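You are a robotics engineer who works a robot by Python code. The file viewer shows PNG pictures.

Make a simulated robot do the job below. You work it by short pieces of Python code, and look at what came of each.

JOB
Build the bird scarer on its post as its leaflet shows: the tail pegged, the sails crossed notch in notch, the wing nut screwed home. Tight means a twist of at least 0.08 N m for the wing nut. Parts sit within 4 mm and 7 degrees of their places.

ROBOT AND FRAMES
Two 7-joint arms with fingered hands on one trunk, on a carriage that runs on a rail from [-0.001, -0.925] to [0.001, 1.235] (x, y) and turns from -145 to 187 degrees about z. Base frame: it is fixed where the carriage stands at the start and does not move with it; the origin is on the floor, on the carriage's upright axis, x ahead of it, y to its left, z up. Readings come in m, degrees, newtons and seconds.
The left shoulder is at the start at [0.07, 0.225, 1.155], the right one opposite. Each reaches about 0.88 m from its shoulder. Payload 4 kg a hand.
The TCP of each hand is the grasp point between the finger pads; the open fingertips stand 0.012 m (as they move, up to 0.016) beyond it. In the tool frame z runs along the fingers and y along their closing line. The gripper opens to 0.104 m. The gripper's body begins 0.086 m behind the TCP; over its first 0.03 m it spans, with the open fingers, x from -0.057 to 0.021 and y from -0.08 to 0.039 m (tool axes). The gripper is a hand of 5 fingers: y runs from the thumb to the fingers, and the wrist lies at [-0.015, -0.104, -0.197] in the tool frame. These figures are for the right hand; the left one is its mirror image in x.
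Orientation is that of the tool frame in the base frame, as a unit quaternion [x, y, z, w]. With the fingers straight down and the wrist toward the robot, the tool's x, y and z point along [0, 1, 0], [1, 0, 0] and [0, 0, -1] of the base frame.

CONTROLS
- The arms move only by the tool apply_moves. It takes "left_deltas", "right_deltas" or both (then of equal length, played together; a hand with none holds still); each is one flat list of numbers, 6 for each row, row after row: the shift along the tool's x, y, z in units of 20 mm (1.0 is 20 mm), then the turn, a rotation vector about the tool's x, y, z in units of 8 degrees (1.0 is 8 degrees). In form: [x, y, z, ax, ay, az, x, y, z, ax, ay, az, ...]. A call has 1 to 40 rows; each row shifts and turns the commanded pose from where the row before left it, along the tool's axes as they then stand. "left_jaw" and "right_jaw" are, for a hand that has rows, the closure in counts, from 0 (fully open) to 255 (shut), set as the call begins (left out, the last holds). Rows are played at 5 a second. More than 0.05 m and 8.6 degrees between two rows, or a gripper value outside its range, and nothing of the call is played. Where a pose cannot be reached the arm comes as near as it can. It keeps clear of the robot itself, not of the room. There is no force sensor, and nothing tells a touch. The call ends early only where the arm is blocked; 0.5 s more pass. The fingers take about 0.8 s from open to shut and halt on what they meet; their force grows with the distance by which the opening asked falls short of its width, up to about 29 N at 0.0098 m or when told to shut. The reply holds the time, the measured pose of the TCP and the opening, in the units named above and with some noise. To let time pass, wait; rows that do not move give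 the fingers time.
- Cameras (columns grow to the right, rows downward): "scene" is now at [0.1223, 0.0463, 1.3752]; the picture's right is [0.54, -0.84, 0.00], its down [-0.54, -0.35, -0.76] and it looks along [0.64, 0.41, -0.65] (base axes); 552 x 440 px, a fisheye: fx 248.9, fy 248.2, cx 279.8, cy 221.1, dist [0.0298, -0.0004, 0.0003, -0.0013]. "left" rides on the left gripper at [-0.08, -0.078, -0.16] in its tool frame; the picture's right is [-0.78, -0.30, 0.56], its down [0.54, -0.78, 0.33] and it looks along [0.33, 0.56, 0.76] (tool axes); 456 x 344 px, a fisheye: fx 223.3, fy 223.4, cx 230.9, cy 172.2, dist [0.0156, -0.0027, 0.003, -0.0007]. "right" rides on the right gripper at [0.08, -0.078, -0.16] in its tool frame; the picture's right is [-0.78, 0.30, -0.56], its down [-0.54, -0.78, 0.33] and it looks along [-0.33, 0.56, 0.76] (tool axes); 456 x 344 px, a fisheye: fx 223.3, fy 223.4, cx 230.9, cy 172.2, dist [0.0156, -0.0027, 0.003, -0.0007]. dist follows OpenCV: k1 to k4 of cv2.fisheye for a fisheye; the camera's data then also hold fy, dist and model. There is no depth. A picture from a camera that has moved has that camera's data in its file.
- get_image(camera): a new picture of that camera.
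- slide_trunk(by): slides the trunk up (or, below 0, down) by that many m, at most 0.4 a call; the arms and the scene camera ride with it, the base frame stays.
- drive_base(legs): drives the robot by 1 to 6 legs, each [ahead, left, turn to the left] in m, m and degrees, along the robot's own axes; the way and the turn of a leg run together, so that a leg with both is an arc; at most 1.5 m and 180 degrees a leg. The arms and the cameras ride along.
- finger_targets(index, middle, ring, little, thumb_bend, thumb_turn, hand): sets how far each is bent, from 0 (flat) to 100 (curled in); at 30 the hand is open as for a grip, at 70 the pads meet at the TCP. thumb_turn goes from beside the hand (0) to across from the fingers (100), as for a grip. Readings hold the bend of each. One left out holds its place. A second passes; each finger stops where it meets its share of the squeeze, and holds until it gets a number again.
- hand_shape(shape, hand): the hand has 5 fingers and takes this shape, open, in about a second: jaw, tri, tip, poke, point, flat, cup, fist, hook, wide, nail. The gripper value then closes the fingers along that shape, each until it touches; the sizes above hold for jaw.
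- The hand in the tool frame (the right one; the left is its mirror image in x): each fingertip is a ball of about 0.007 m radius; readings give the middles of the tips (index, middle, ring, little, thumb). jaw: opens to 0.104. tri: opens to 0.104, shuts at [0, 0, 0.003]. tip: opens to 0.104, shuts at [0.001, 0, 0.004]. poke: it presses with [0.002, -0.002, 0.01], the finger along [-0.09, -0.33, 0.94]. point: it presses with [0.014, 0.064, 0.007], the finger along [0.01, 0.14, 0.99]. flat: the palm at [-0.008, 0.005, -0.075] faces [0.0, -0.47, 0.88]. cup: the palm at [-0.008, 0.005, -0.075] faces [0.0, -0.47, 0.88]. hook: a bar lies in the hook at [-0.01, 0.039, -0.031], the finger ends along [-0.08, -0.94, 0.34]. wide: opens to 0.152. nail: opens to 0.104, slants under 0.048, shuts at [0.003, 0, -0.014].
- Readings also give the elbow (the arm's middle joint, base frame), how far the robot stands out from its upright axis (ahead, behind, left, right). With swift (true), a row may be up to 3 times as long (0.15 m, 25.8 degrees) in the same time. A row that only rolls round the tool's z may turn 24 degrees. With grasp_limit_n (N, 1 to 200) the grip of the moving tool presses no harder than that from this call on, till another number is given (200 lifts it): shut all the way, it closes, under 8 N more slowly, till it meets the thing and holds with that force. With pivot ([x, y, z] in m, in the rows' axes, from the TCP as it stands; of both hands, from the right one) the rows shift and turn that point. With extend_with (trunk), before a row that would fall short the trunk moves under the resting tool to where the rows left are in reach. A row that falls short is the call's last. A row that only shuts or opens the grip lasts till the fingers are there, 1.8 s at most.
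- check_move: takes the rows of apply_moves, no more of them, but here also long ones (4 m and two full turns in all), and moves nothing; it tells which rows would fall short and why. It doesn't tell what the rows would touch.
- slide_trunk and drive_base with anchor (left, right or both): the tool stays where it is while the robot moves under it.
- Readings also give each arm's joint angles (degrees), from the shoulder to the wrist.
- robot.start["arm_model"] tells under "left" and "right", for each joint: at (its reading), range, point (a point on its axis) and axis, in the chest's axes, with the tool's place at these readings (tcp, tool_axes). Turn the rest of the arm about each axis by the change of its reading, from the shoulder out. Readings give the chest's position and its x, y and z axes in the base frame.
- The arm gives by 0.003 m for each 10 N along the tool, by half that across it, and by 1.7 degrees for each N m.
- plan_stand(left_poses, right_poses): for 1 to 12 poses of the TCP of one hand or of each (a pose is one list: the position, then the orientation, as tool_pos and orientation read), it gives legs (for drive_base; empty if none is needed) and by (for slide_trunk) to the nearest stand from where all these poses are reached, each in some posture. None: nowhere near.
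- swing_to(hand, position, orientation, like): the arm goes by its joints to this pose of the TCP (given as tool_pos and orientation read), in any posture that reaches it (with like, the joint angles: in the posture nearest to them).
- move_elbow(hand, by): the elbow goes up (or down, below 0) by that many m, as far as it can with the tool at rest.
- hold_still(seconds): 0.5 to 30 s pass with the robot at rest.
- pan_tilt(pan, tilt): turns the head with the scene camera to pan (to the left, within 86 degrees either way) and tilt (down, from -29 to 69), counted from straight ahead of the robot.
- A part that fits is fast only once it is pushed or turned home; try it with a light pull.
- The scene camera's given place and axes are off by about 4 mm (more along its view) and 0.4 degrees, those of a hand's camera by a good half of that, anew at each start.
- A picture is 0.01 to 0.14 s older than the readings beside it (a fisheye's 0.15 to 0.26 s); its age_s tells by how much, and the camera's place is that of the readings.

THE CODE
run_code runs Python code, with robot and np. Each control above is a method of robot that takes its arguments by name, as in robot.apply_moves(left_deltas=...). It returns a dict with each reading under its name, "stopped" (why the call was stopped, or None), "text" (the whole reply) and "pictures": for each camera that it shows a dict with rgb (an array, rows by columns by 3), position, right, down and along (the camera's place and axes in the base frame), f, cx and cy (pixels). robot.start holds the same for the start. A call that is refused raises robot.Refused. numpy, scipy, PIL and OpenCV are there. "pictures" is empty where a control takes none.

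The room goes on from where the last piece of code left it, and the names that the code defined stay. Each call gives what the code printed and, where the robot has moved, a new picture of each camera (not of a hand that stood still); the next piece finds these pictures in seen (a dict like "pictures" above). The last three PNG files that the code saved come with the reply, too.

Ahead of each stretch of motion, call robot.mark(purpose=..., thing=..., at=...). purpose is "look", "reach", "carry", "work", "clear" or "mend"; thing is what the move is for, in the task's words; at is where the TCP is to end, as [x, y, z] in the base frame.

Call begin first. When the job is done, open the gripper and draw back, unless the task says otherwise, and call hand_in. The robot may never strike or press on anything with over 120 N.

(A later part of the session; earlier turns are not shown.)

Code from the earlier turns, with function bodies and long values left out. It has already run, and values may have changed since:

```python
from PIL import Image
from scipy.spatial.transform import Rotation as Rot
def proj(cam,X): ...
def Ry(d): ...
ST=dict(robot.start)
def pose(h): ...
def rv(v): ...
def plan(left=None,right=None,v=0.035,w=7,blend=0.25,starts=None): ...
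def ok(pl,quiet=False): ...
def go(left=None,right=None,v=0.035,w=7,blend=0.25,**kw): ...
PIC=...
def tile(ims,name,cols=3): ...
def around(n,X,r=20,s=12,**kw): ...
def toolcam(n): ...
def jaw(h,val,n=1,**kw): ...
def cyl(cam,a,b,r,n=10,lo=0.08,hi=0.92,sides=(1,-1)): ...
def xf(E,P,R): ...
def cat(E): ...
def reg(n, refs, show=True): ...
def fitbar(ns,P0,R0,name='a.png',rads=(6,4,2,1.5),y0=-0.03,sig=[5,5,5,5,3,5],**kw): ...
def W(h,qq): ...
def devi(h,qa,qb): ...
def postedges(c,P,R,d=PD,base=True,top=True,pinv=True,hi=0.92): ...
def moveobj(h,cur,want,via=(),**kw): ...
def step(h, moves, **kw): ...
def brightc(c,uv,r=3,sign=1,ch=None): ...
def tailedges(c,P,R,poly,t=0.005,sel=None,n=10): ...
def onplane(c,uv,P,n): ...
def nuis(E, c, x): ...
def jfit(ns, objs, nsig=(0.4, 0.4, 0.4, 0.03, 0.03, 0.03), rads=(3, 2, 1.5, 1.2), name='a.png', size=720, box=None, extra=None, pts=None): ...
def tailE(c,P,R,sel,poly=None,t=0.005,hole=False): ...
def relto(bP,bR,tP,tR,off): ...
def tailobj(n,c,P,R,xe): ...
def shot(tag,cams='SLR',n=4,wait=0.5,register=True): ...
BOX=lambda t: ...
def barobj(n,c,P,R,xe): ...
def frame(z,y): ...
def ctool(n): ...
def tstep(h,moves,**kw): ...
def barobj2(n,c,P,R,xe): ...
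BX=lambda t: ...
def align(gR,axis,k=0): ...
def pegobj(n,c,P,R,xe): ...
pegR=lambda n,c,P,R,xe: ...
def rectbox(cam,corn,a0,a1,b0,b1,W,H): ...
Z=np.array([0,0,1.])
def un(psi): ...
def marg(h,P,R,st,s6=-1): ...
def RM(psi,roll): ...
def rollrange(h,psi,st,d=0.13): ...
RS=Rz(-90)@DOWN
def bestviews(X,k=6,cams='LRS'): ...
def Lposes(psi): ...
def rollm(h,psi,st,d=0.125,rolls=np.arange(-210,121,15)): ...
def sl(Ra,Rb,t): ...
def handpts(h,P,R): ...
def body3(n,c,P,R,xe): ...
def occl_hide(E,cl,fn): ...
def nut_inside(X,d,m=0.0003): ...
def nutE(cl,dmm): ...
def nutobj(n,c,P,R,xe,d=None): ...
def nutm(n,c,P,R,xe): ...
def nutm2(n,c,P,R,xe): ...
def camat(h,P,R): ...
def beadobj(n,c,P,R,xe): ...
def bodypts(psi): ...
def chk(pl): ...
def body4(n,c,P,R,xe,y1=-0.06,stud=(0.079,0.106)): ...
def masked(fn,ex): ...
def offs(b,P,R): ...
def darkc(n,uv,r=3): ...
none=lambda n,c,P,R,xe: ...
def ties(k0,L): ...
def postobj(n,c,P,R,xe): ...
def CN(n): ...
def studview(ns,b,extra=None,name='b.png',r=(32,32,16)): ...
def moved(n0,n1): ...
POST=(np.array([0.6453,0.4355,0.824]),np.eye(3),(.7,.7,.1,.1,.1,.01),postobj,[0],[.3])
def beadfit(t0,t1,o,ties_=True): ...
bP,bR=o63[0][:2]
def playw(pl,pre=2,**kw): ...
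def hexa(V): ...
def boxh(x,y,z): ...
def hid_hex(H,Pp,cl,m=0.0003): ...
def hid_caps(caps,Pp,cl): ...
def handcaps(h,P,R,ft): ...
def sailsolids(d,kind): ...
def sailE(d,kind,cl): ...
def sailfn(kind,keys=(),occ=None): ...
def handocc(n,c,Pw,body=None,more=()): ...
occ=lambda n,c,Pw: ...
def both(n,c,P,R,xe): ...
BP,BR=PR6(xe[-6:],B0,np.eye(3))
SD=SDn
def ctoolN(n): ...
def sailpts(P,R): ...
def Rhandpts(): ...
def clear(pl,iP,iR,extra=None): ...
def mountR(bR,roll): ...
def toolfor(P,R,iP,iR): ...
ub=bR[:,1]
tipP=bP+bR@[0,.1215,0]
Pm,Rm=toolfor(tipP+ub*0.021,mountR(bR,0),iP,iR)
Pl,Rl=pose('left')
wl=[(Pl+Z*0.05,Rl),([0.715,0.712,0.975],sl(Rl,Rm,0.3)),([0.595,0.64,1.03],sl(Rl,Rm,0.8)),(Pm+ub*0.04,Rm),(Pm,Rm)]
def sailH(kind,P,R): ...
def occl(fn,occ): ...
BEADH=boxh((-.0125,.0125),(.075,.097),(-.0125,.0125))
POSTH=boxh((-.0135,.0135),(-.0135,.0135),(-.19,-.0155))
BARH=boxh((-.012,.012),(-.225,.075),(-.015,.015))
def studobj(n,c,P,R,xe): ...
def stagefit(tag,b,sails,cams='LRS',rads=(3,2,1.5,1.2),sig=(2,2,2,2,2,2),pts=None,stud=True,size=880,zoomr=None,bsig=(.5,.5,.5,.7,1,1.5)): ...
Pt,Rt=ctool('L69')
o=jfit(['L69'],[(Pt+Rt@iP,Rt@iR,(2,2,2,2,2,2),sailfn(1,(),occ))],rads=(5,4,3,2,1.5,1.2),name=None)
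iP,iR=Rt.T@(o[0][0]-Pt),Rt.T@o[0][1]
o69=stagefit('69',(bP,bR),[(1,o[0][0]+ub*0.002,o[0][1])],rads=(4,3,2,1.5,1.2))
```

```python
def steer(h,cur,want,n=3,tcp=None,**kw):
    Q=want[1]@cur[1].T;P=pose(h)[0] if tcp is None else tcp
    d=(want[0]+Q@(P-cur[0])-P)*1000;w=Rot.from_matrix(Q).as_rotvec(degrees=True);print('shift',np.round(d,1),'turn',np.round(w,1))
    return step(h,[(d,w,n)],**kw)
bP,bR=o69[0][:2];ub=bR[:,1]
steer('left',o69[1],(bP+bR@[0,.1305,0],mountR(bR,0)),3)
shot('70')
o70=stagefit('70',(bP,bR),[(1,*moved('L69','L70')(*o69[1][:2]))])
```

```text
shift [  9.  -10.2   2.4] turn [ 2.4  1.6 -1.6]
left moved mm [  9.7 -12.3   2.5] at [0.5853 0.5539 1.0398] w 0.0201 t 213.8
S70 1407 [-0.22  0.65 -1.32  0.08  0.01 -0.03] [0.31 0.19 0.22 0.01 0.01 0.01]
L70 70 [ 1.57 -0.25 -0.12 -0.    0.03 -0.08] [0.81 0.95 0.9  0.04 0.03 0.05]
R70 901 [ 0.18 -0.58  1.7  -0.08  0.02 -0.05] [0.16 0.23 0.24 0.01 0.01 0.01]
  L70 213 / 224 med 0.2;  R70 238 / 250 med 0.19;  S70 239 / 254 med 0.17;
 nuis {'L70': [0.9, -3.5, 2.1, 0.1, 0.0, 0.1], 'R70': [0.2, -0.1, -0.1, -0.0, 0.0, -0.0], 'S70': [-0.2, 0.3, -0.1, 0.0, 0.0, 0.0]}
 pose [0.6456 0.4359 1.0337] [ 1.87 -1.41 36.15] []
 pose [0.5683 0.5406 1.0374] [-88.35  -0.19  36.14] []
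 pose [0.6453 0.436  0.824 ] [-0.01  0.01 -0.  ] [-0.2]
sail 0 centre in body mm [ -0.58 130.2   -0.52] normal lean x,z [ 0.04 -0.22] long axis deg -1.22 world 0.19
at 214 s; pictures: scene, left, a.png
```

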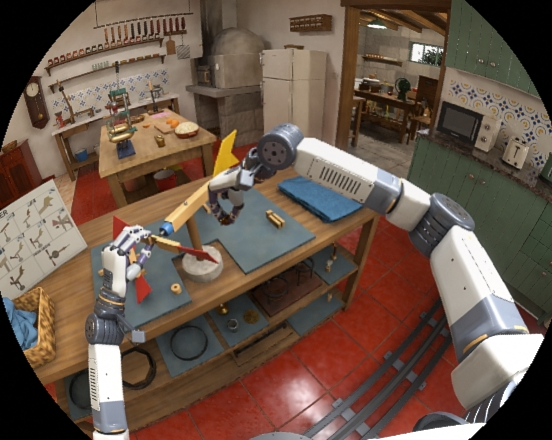

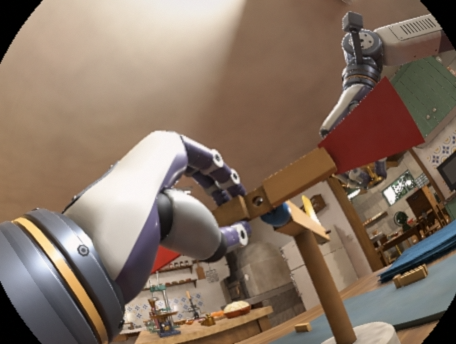

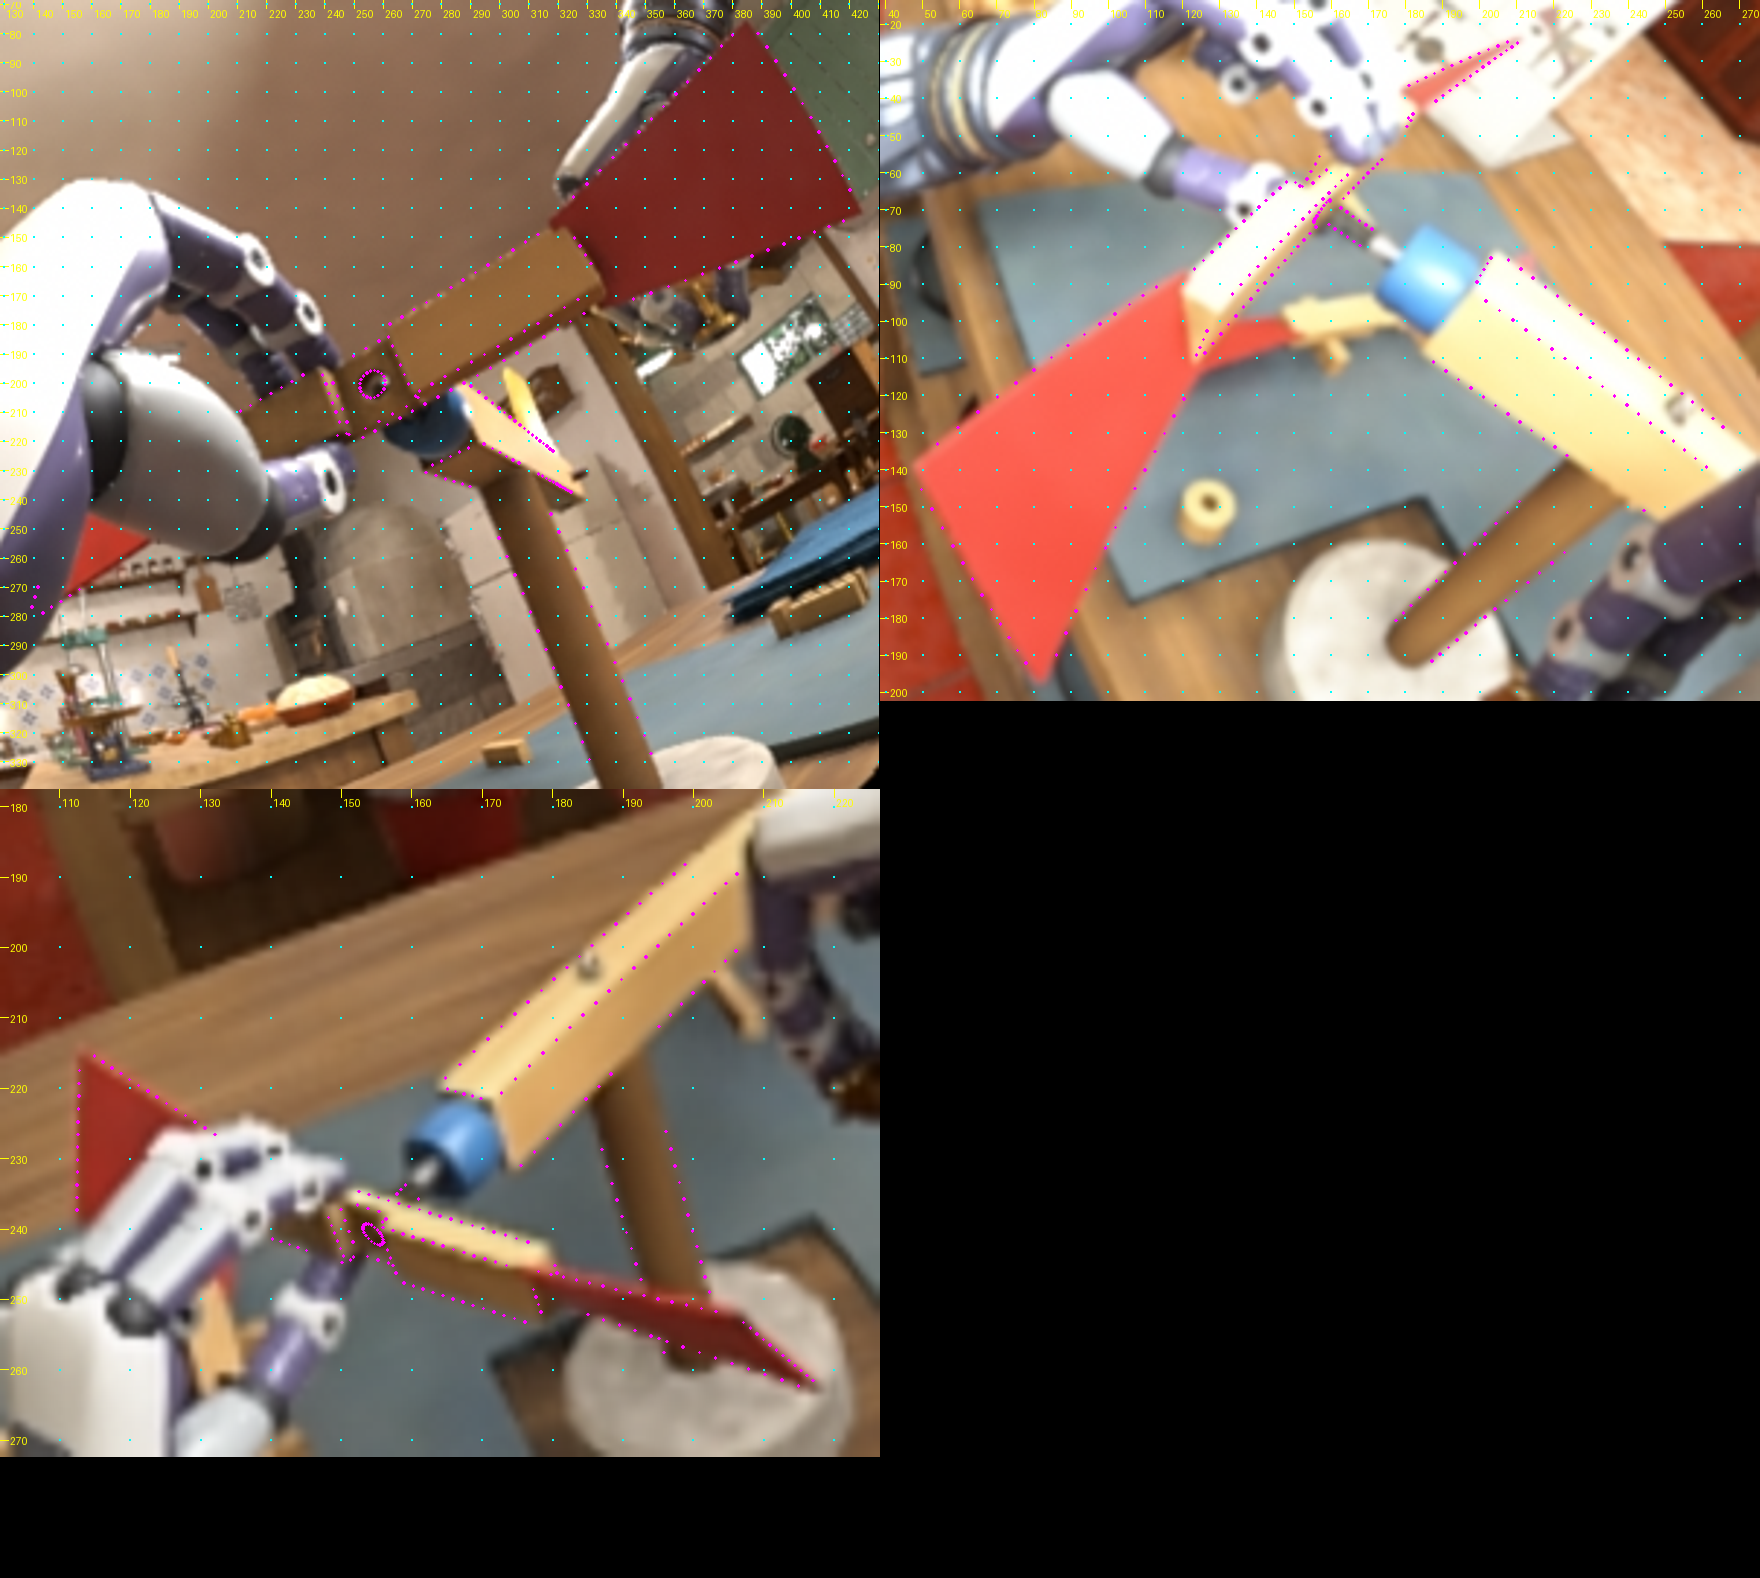

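```python
bP,bR=o70[0][:2]
step('left',[(bR@[0.6,-1.5,0.5],[0,0,0],1),(bR@[0,-6.5,0],[0,0,0],3)])
shot('71')
o71=stagefit('71',(bP,bR),[(1,*moved('L70','L71')(*o70[1][:2]))],stud=False)
tile([around('L71',o71[1][0],r=22,s=20,gain=1.6),around('R71',o71[1][0],r=22,s=20)],'b.png',2)
```

```text
left moved mm [ 3.5 -5.3  0.6] at [0.5886 0.5486 1.0404] w 0.0201 t 215.4
S71 1388 [-0.51  0.5  -1.57  0.08  0.02 -0.05] [0.33 0.2  0.22 0.01 0.02 0.01]
L71 108 [ 1.08 -0.33  0.91 -0.   -0.09 -0.11] [0.62 0.75 0.88 0.03 0.03 0.04]
R71 909 [-0.05 -0.85  1.04 -0.11  0.03 -0.07] [0.17 0.23 0.25 0.01 0.01 0.01]
  L71 208 / 228 med 0.2;  R71 211 / 227 med 0.17;  S71 240 / 251 med 0.16;
 nuis {'L71': [2.2, -2.7, 1.9, -0.0, 0.1, -0.0], 'R71': [-0.1, -0.1, 0.0, 0.0, 0.0, 0.0], 'S71': [-0.1, 0.4, -0.1, 0.0, 0.0, 0.0]}
 pose [0.6454 0.436  1.0338] [ 2.03 -1.41 36.19] []
 pose [0.5721 0.535  1.0376] [-88.18   0.01  36.16] []
 pose [0.6454 0.436  0.824 ] [0.01 0.   0.  ] [-0.1]
sail 0 centre in body mm [ -0.61 123.16  -0.53] normal lean x,z [ 0.07 -0.21] long axis deg -1.42 world -0.01
at 216 s; pictures: scene, left, a.png, b.png
```

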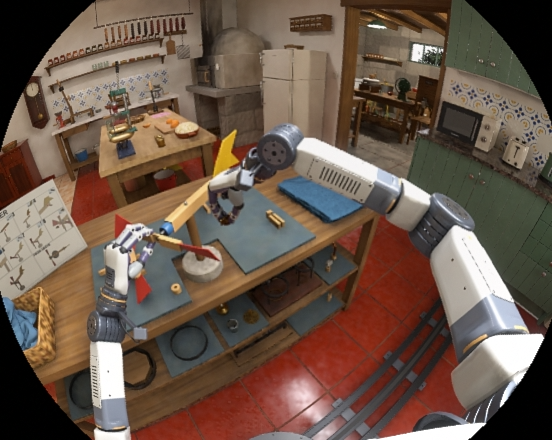

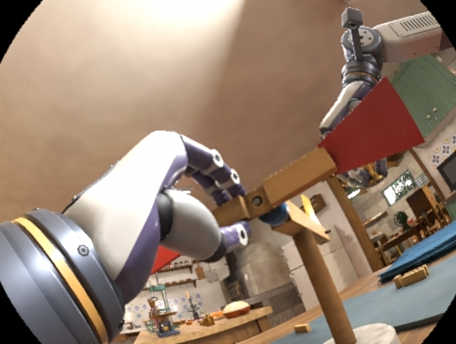

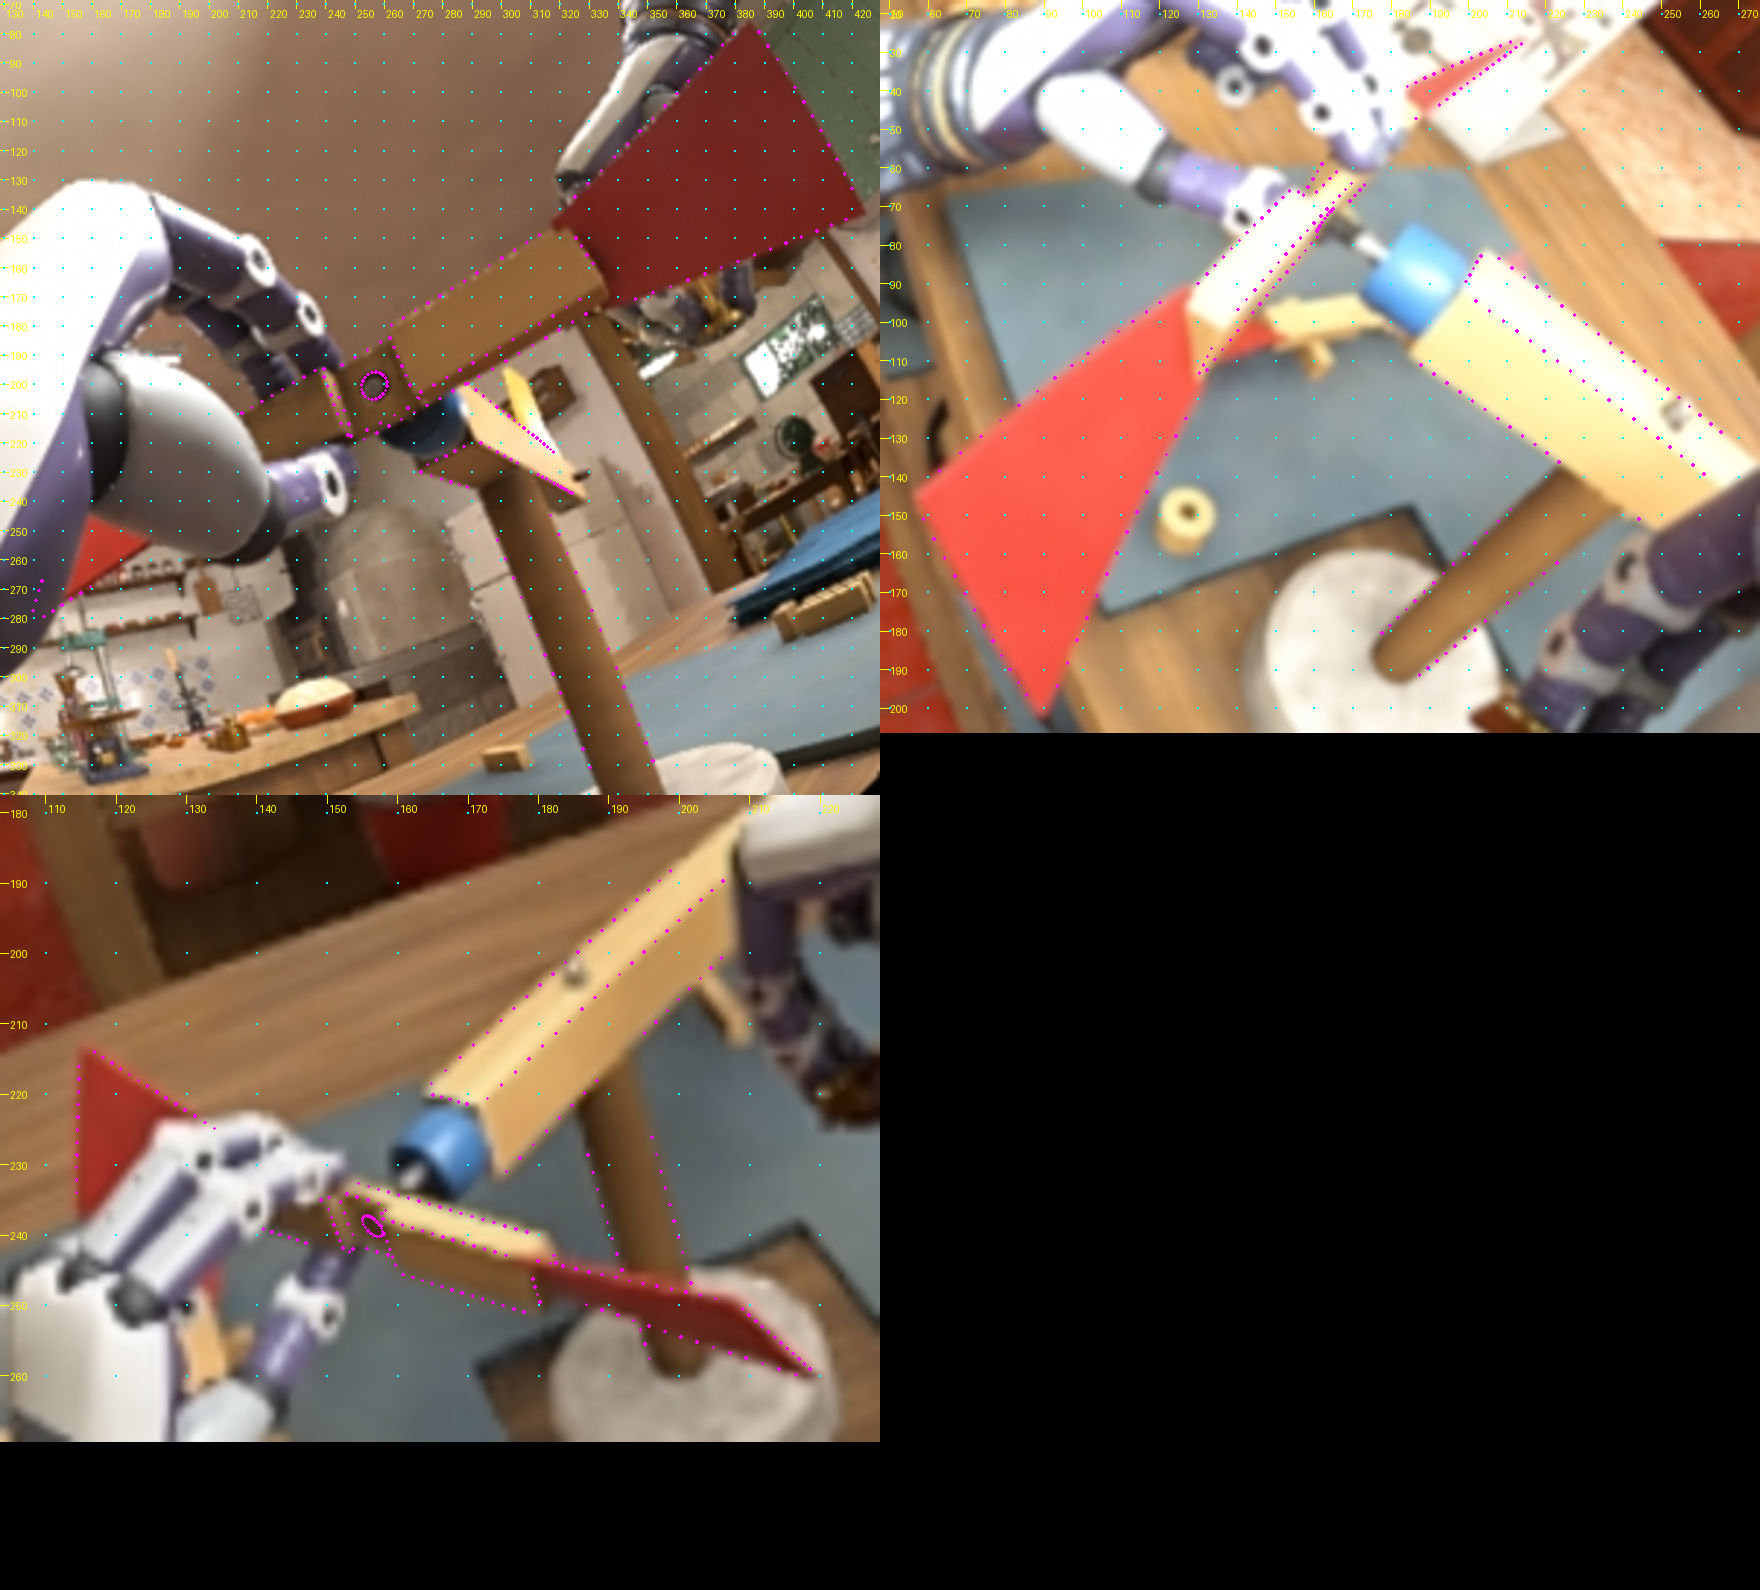

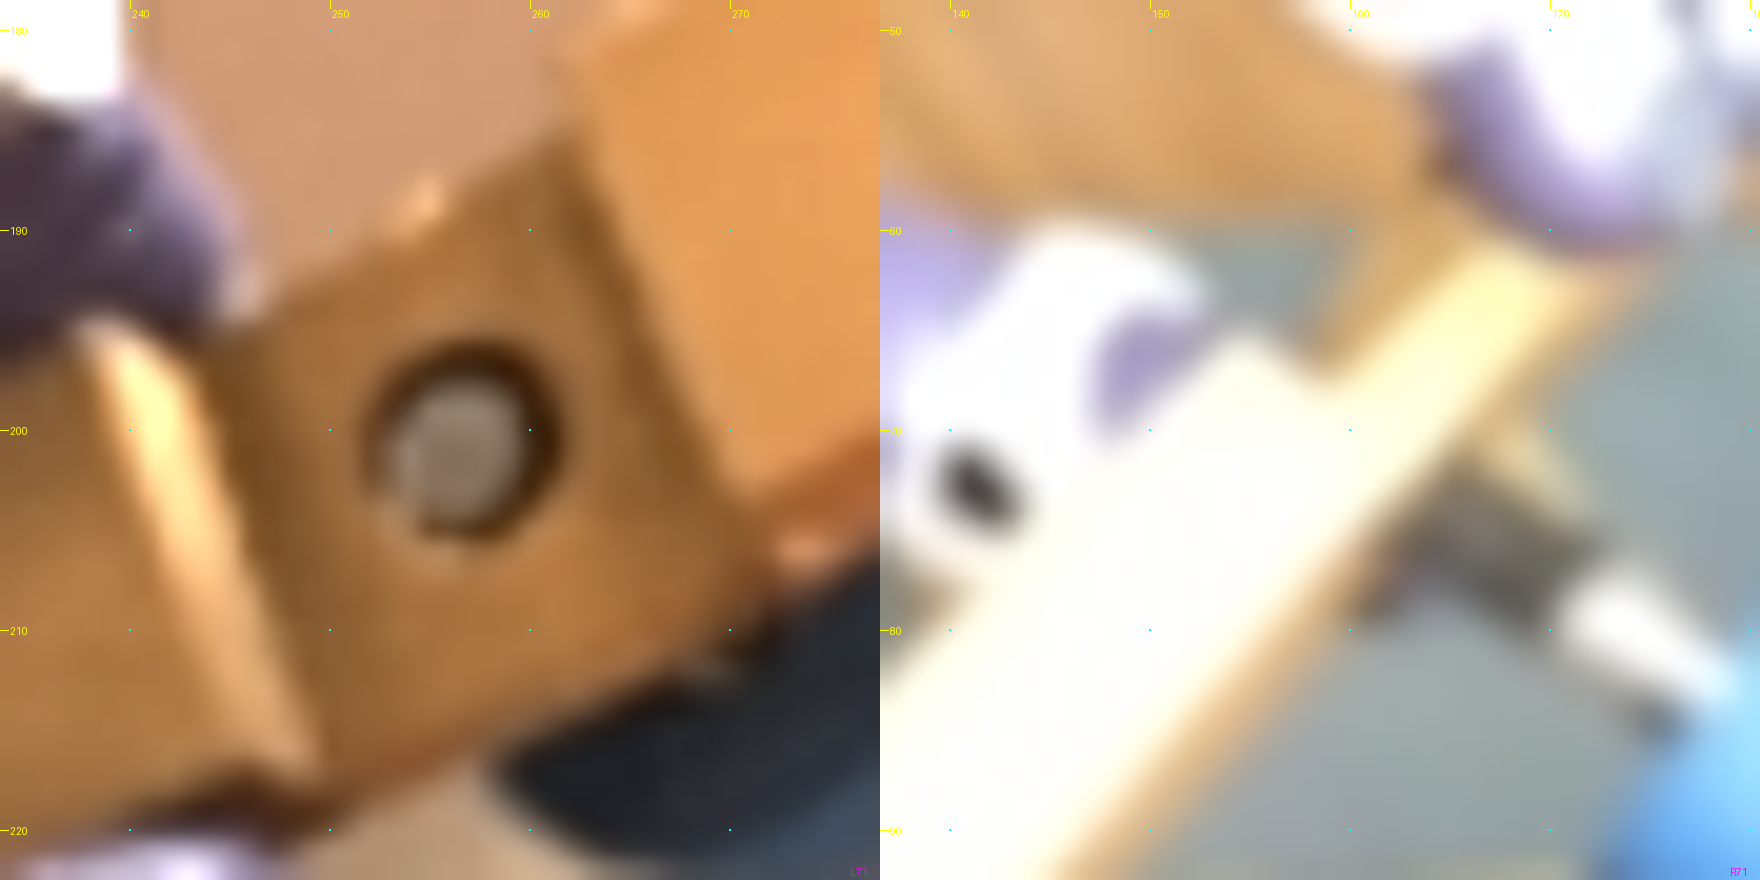

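```python
bP,bR=o71[0][:2]
step('left',[(bR@[0.4,-14,0.2],[0,0,0],3),(bR@[0,-4,0],[0,0,0],1),(bR@[0,-2.5,0],[0,0,0],2)])
shot('72')
o72=stagefit('72',(bP,bR),[(1,*moved('L71','L72')(*o71[1][:2]))],stud=False,size=600)
tile([around('L72',o72[1][0],r=22,s=20,gain=1.6),around('R72',o72[1][0],r=22,s=20,gain=0.85)],'b.png',2)
```

```text
left moved mm [ 12.8 -16.   -1.8] at [0.6014 0.5327 1.0387] w 0.0201 t 217.4
S72 1371 [-0.23  0.49 -1.41  0.08  0.01 -0.05] [0.32 0.2  0.22 0.01 0.02 0.01]
L72 47 [ 1.27 -0.34  0.2   0.01 -0.06 -0.07] [0.81 0.98 0.96 0.05 0.03 0.05]
R72 916 [-0.11 -0.51  1.78 -0.07  0.02 -0.05] [0.17 0.23 0.24 0.01 0.01 0.01]
  L72 195 / 210 med 0.27;  R72 215 / 218 med 0.19;  S72 220 / 227 med 0.17;
 nuis {'L72': [2.6, -1.8, 2.5, -0.0, 0.1, -0.0], 'R72': [-0.2, -0.3, -0.0, 0.0, 0.0, 0.0], 'S72': [-0.0, 0.4, -0.0, 0.0, 0.0, 0.0]}
 pose [0.6453 0.4359 1.0337] [ 2.15 -1.21 36.26] []
 pose [0.584  0.519  1.0368] [-88.21  -0.23  35.09] []
 pose [0.645 0.436 0.824] [-0. -0. -0.] [-0.2]
sail 0 centre in body mm [ -0.13 103.29  -0.72] normal lean x,z [ 1.2  -0.38] long axis deg -0.93 world 0.23
at 218 s; pictures: scene, left, a.png, b.png
```

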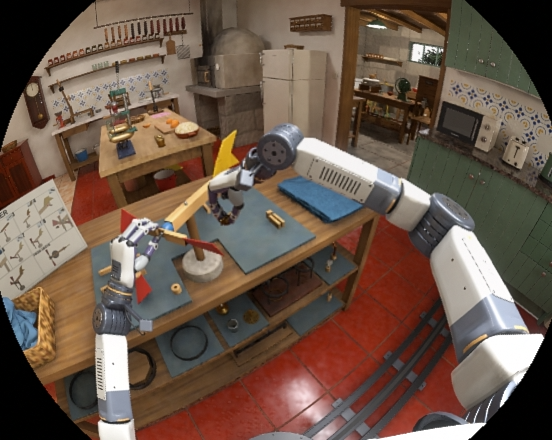

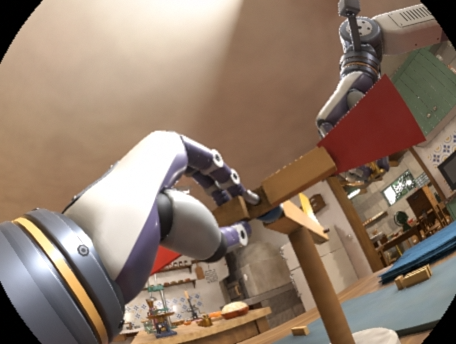

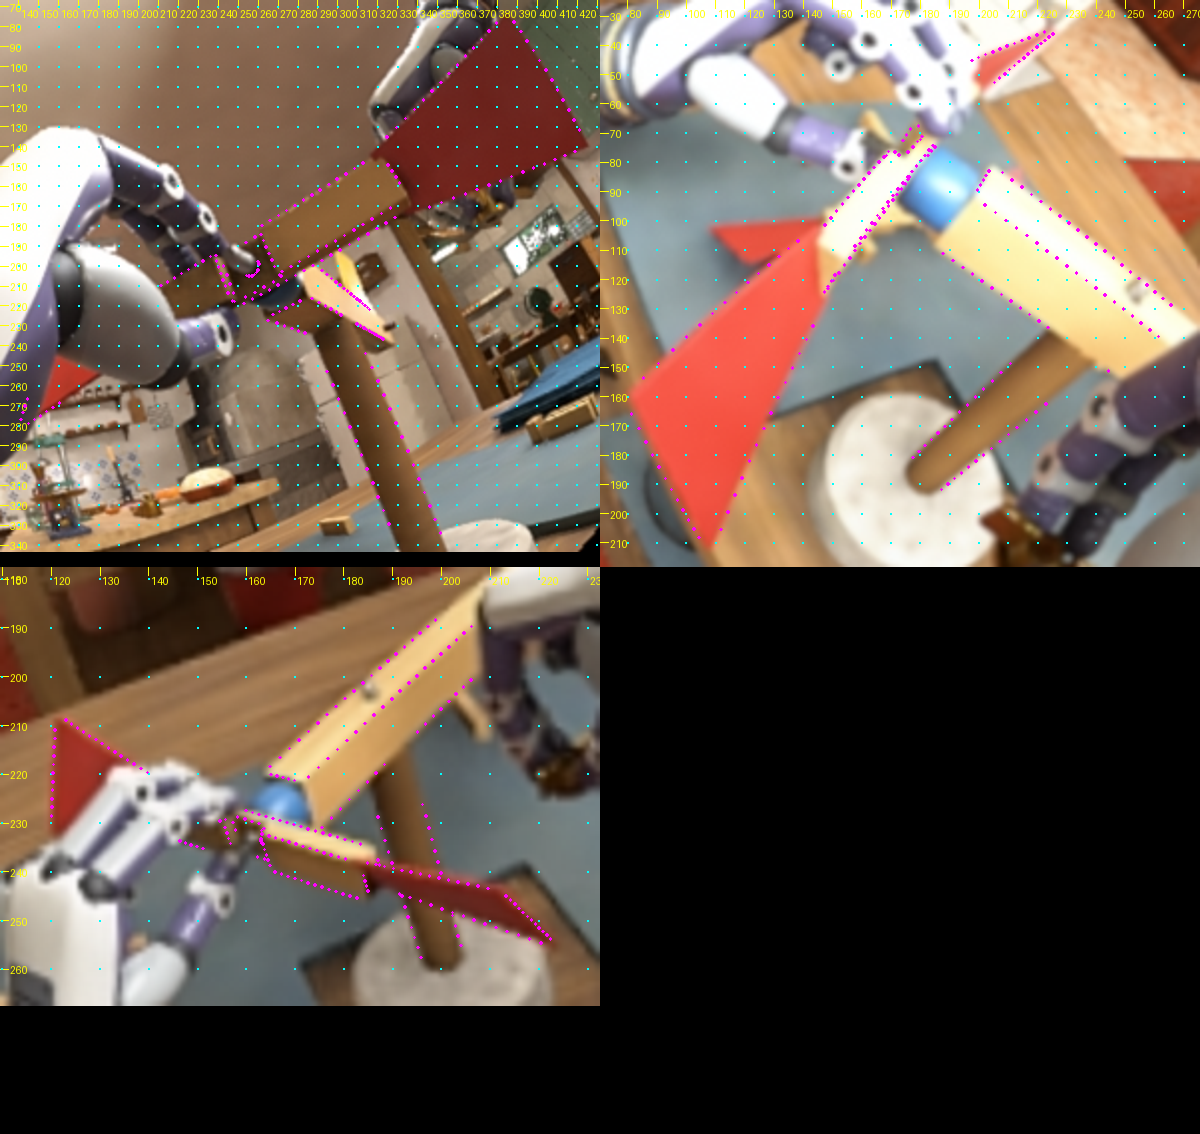

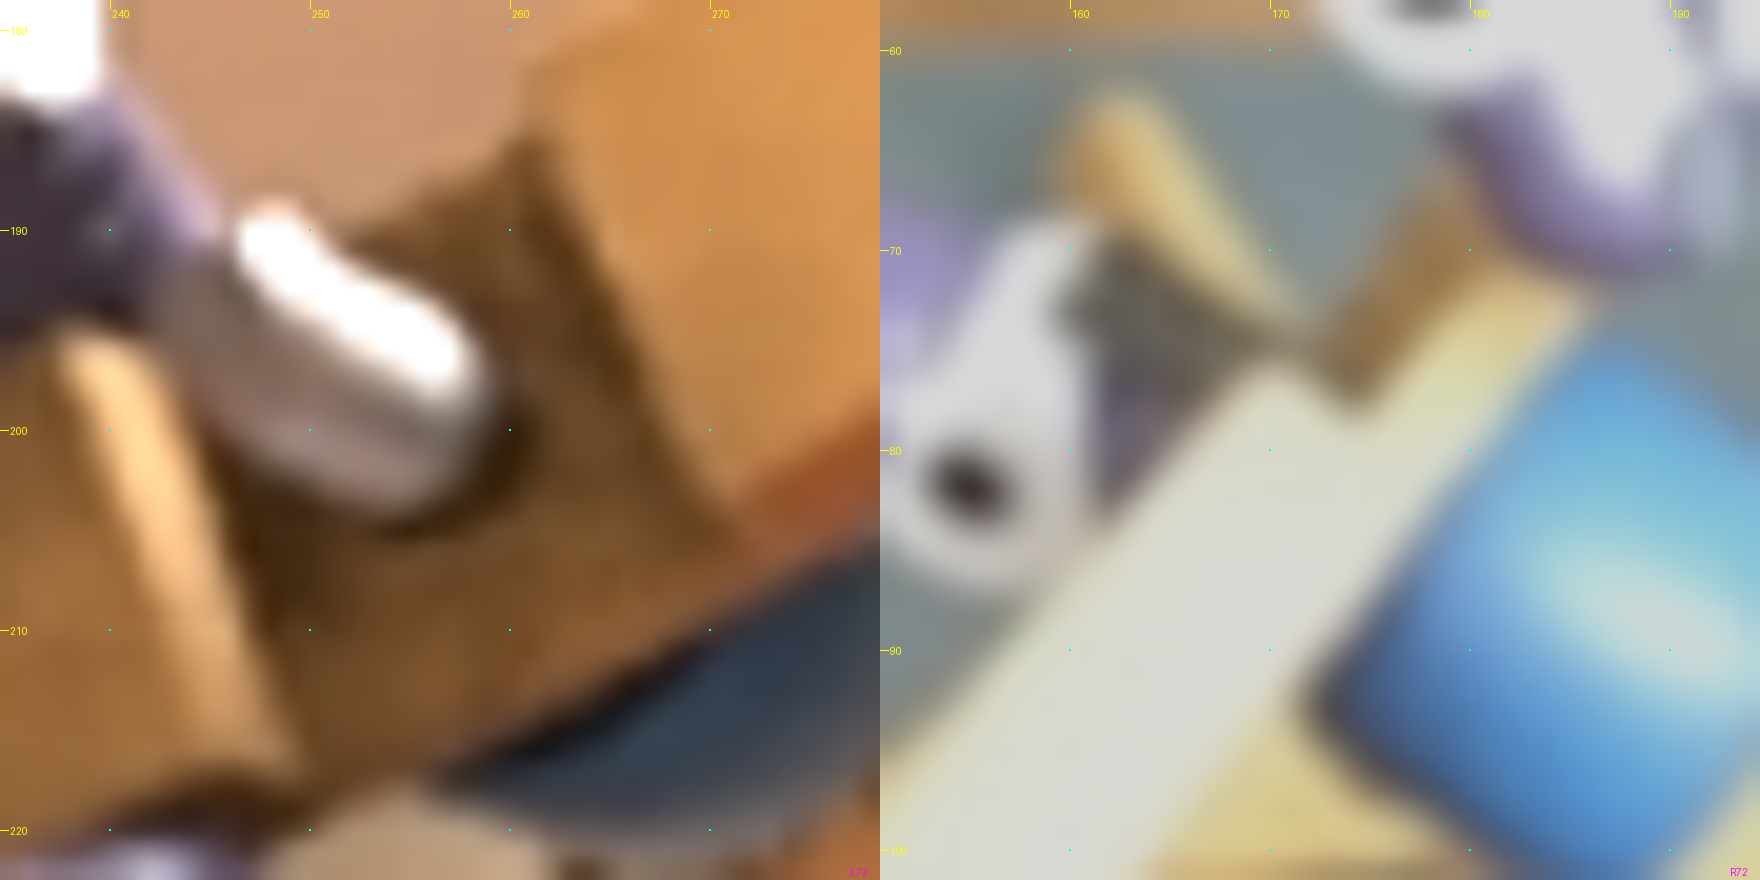

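```python
bP,bR=o72[0][:2];ub=bR[:,1];Ap,Ar=o72[1][:2]
XA=sailpts(Ap,Ar)
RB=RS@Ry(8);print(np.round(RB,2))
PgB=np.array([BP[0]+0.028,BP[1]-0.0008,BP[2]+0.0053])
Pl,Rl=pose('left')
wl=[(Pl+ub*0.06,Rl),([0.62,0.675,1.03],sl(Rl,RB,0.35)),([0.755,0.69,0.945],sl(Rl,RB,0.9)),(PgB+Z*0.024,RB)]
pl=plan(left=wl,v=0.04,w=7.5);ok(pl)
def capdist(h,P,R,X):
    m=1
    for a,b,r in handcaps(h,P,R,ST[h+'_fingertips'])+[(P+R@[0.08*(1 if h=='right' else -1),-0.078,-0.16],P+R@[0.05*(1 if h=='right' else -1),-0.09,-0.19],0.03)]:
        t=np.clip((X-a)@(b-a)/((b-a)@(b-a)),0,1);m=min(m,np.linalg.norm(X-a-t[:,None]*(b-a),axis=1).min()-r)
    return int(round(m*1000))
print([capdist('left',P,R,XA) for P,R in zip(*pl['left'])],capdist('left',PgB,RB,XA))
print(np.round(pl['left'][0],3))
Pt,Rt=ctoolN('L72');print('A in tool (3 views)',Rt.T@(Ap-Pt)*1000)
```

```text
[[ 0.99  0.    0.14]
 [ 0.   -1.    0.  ]
 [ 0.14  0.   -0.99]]
left 17 rows ok
[-4, 0, 28, 50, 58, 67, 72, 70, 57, 45, 41, 37, 35, 42, 47, 40, 46, 50] 59
[[0.601 0.533 1.039]
 [0.593 0.545 1.039]
 [0.576 0.569 1.04 ]
 [0.576 0.599 1.039]
 [0.588 0.62  1.036]
 [0.6   0.64  1.034]
 [0.612 0.66  1.032]
 [0.626 0.674 1.026]
 [0.644 0.678 1.015]
 [0.663 0.68  1.003]
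 [0.681 0.682 0.991]
 [0.7   0.684 0.98 ]
 [0.719 0.686 0.968]
 [0.737 0.688 0.956]
 [0.756 0.682 0.938]
 [0.768 0.659 0.912]
 [0.777 0.64  0.892]
 [0.781 0.63  0.881]]
A in tool (3 views) [-20.1821   0.7003   3.7419]
at 218 s; pictures: scene
```

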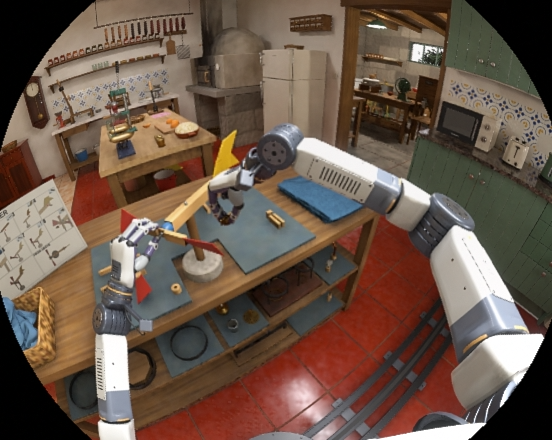

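```python
wl=[(Pl+ub*0.06,Rl),([0.615,0.685,1.03],sl(Rl,RB,0.35)),([0.755,0.70,0.94],sl(Rl,RB,0.9)),(PgB+Z*0.024,RB)]
robot.mark(purpose="clear",thing="first sail: let go",at=[float(x) for x in Pl+ub*0.06])
jaw('left',183,grasp_limit_n=4)
shot('73',cams='LR',wait=0)
tile([Image.fromarray(PIC[k]['rgb'].astype(np.uint8)).resize((912,688),Image.BICUBIC) for k in ['L73','R73']],'a.png',2)
```

```text
left width 0.0306 [59.0, 59.0, 97.0, 99.0, 58.0, 100.0] [[-9.2, 22.0, 4.0], [8.0, 21.9, 2.9], [25.5, -7.4, -58.4], [37.2, -8.0, -65.2], [-0.3, -21.5, 2.2]]
L73 40 [ 0.76 -0.13  0.35  0.02 -0.03 -0.05] [0.89 0.99 0.94 0.06 0.03 0.05]
R73 883 [ 0.2  -0.07  1.33 -0.07  0.02 -0.05] [0.18 0.23 0.25 0.01 0.01 0.01]
at 219 s; pictures: scene, left, a.png
```

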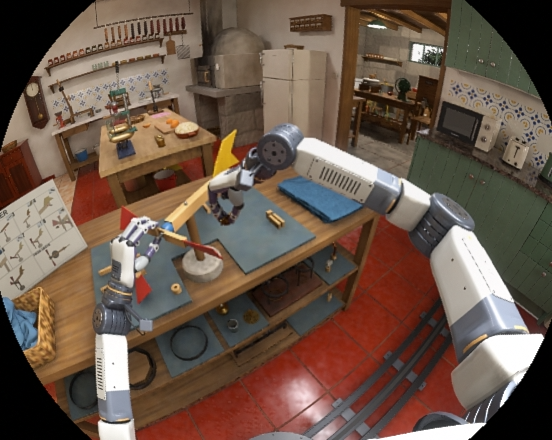

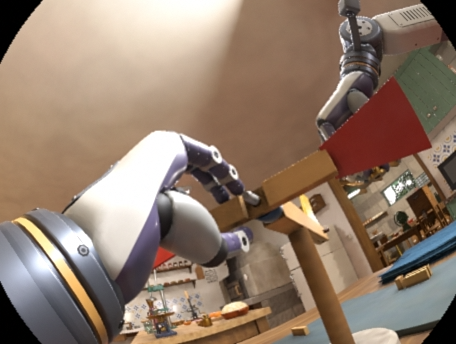

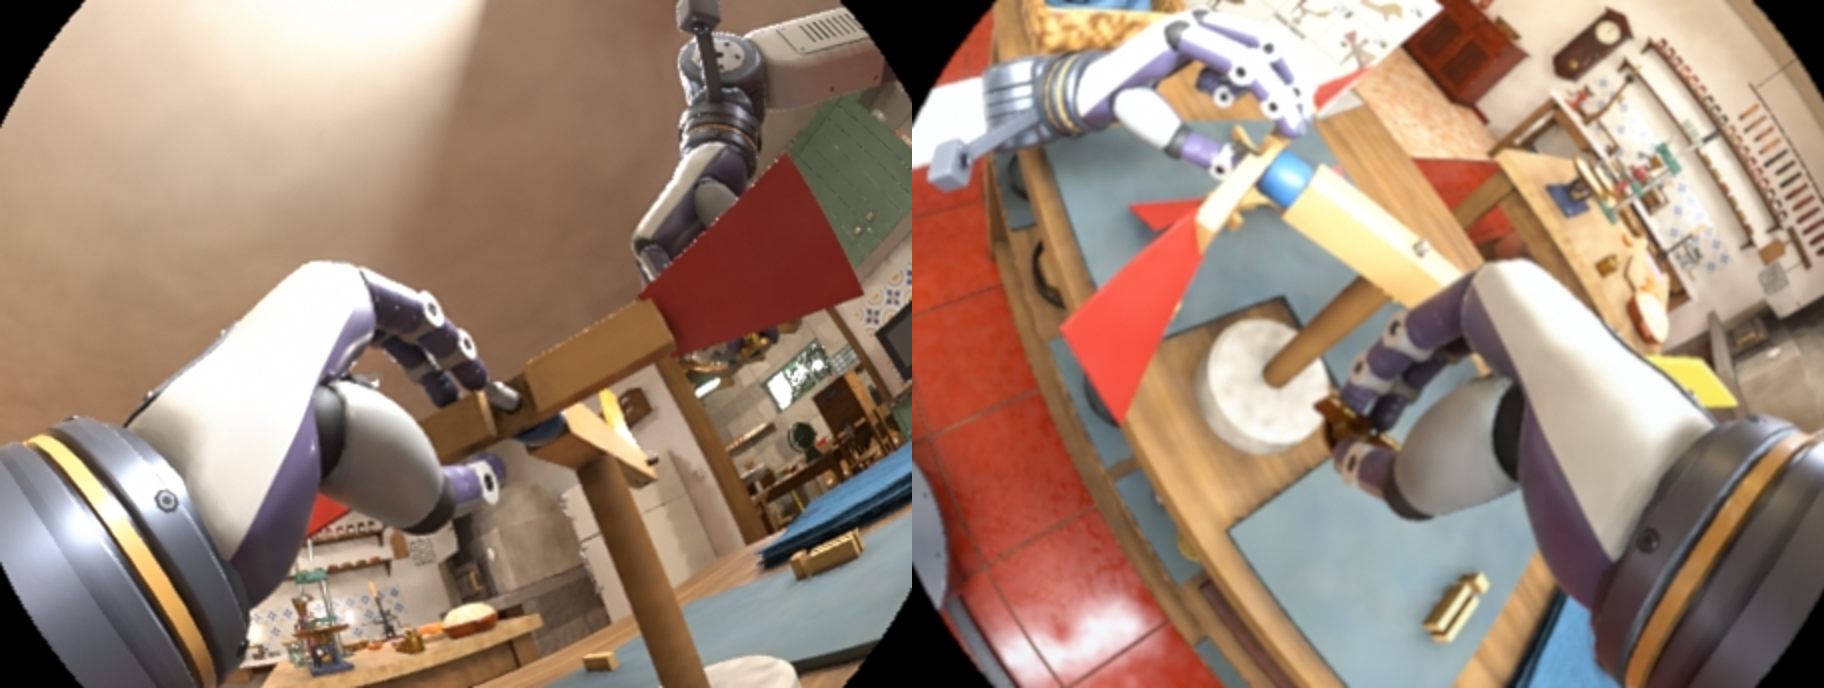

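```python
shot('74',wait=0)
best_=None
P0=Ap;R0=rv(bR[:,2]*-4)@rv(ub*-1)@Ar
o74=stagefit('74',(bP,bR),[(1,P0+ub*0.001,R0)],stud=False,size=800,rads=(8,6,4,3,2,1.5,1.2),sig=(2,2,2,4,4,4))
```

```text
S74 1425 [-0.29  0.54 -1.6   0.08  0.01 -0.05] [0.32 0.19 0.22 0.01 0.01 0.01]
L74 45 [ 0.88 -0.28  0.29  0.04 -0.04 -0.06] [0.81 0.98 0.96 0.06 0.03 0.05]
R74 845 [ 0.46 -0.21  0.9  -0.09 -0.   -0.06] [0.18 0.23 0.26 0.01 0.01 0.01]
  L74 200 / 213 med 0.19;  R74 213 / 224 med 0.2;  S74 227 / 237 med 0.17;
 nuis {'L74': [2.3, -1.5, 2.3, 0.0, -0.0, 0.1], 'R74': [-0.2, -0.4, 0.1, -0.0, 0.0, -0.0], 'S74': [0.0, 0.4, -0.1, 0.0, 0.0, 0.0]}
 pose [0.6452 0.4357 1.0338] [ 1.86 -1.23 36.28] []
 pose [0.584  0.5195 1.0363] [-88.32  -3.19  33.8 ] []
 pose [0.645  0.4356 0.824 ] [0. 0. 0.] [-0.2]
sail 0 centre in body mm [  0.25 103.75  -0.83] normal lean x,z [ 2.42 -0.22] long axis deg 2.04 world 3.19
at 219 s; pictures: a.png
```

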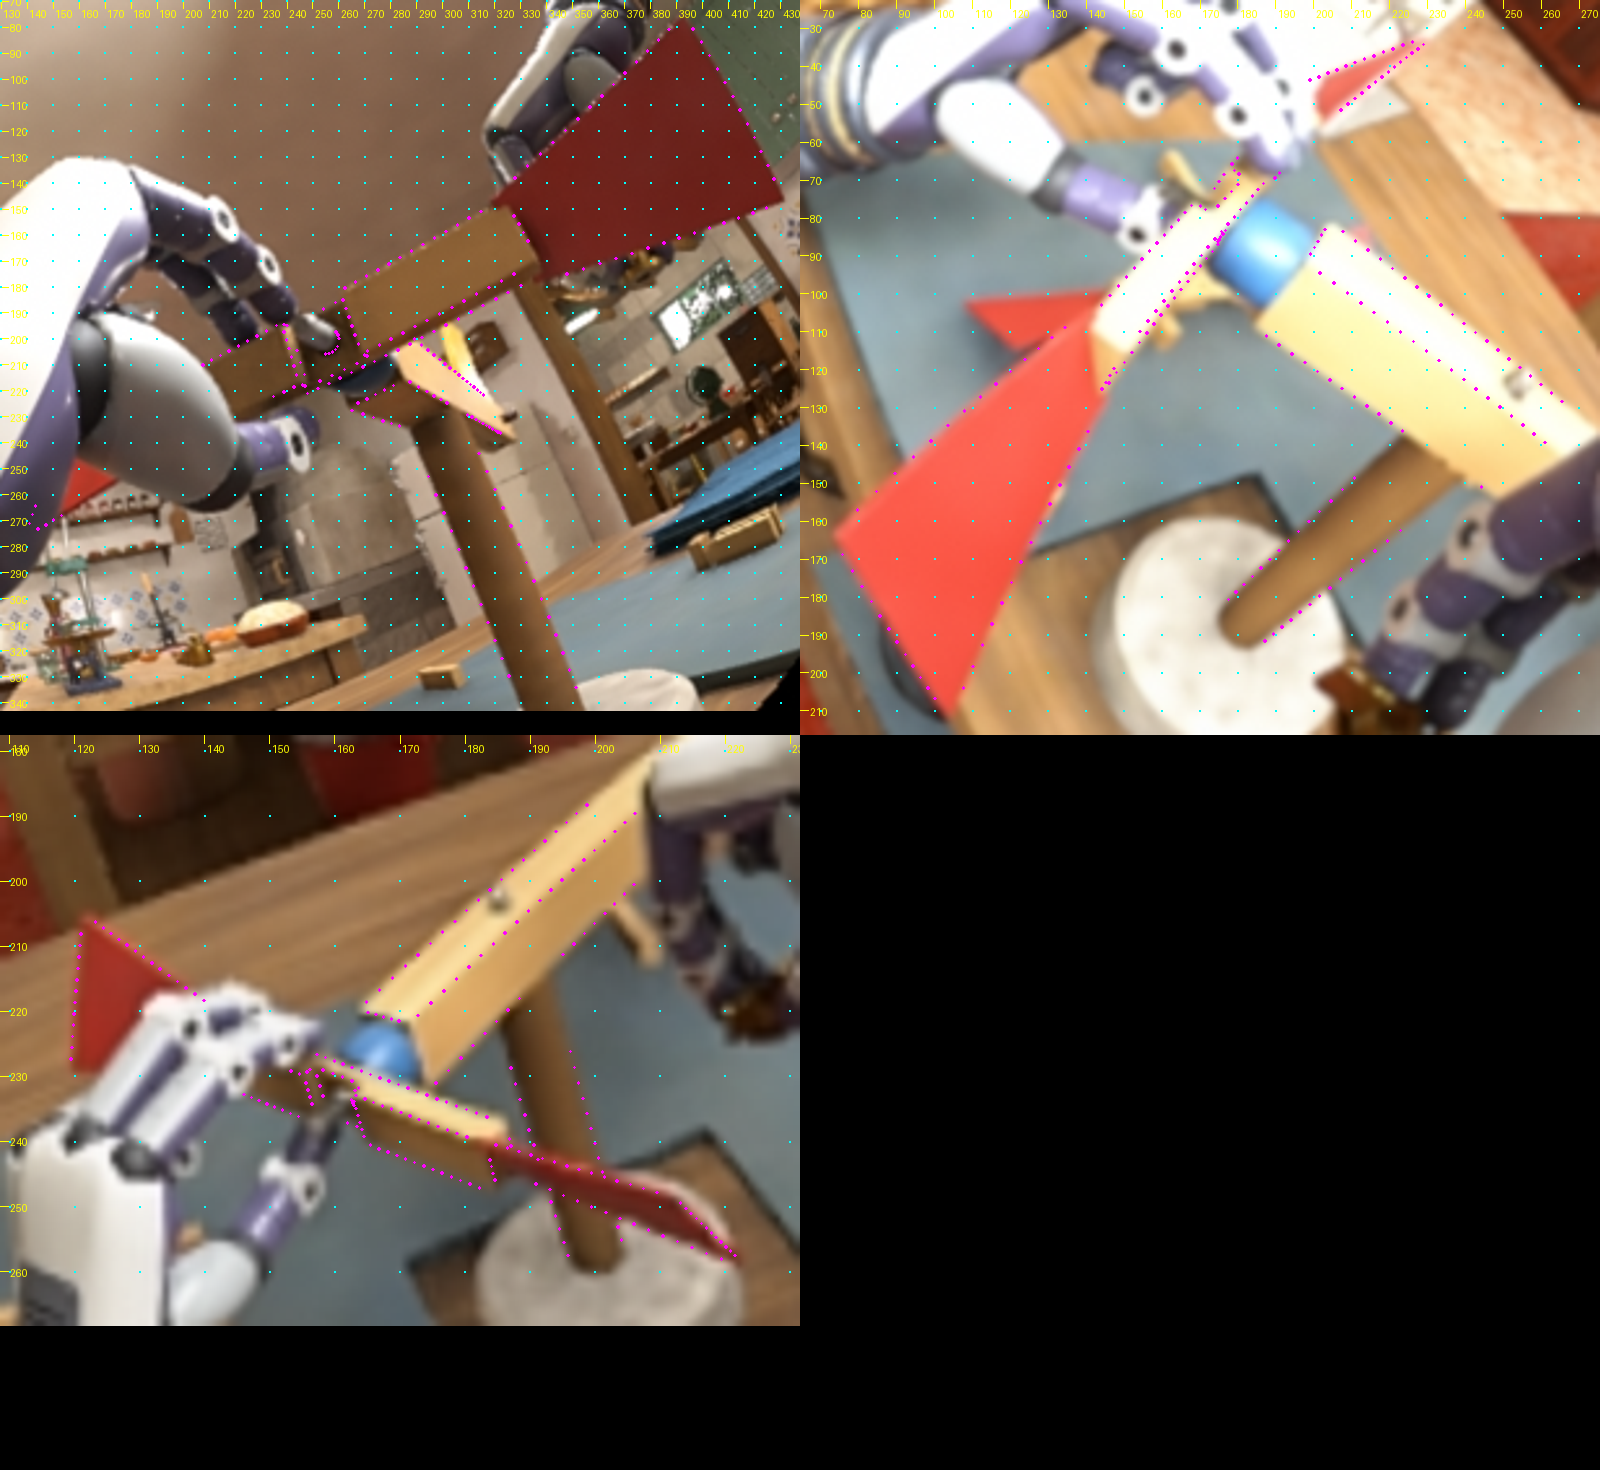

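```python
bP,bR=o74[0][:2];Ap,Ar=o74[1][:2]
Pl,Rl=pose('left')
wl=[(Pl+ub*0.06+Z*0.001,Rl),([0.615,0.685,1.03],sl(Rl,RB,0.35)),([0.755,0.70,0.94],sl(Rl,RB,0.9)),(PgB+Z*0.024,RB)]
robot.mark(purpose="reach",thing="second sail (notch down)",at=[float(x) for x in PgB])
go(left=wl,v=0.04,w=7.5)
shot('75')
```

```text
left at [0.7818 0.6302 0.8818] err mm [0.8 0.4 0.4] deg [0.1 0.4 0.1] w 0.0307 q [ 62.  43. -43.  54.  88. -75. -67.]
S75 1156 [-0.86  0.83 -1.78  0.09  0.01 -0.05] [0.32 0.17 0.24 0.01 0.01 0.01]
L75 94 [-0.37  0.09 -0.16  0.04 -0.17 -0.1 ] [0.59 0.97 0.96 0.05 0.03 0.04]
R75 784 [ 0.48 -0.3   1.48 -0.09  0.01 -0.06] [0.2  0.24 0.3  0.01 0.01 0.01]
at 224 s; pictures: scene, left
```

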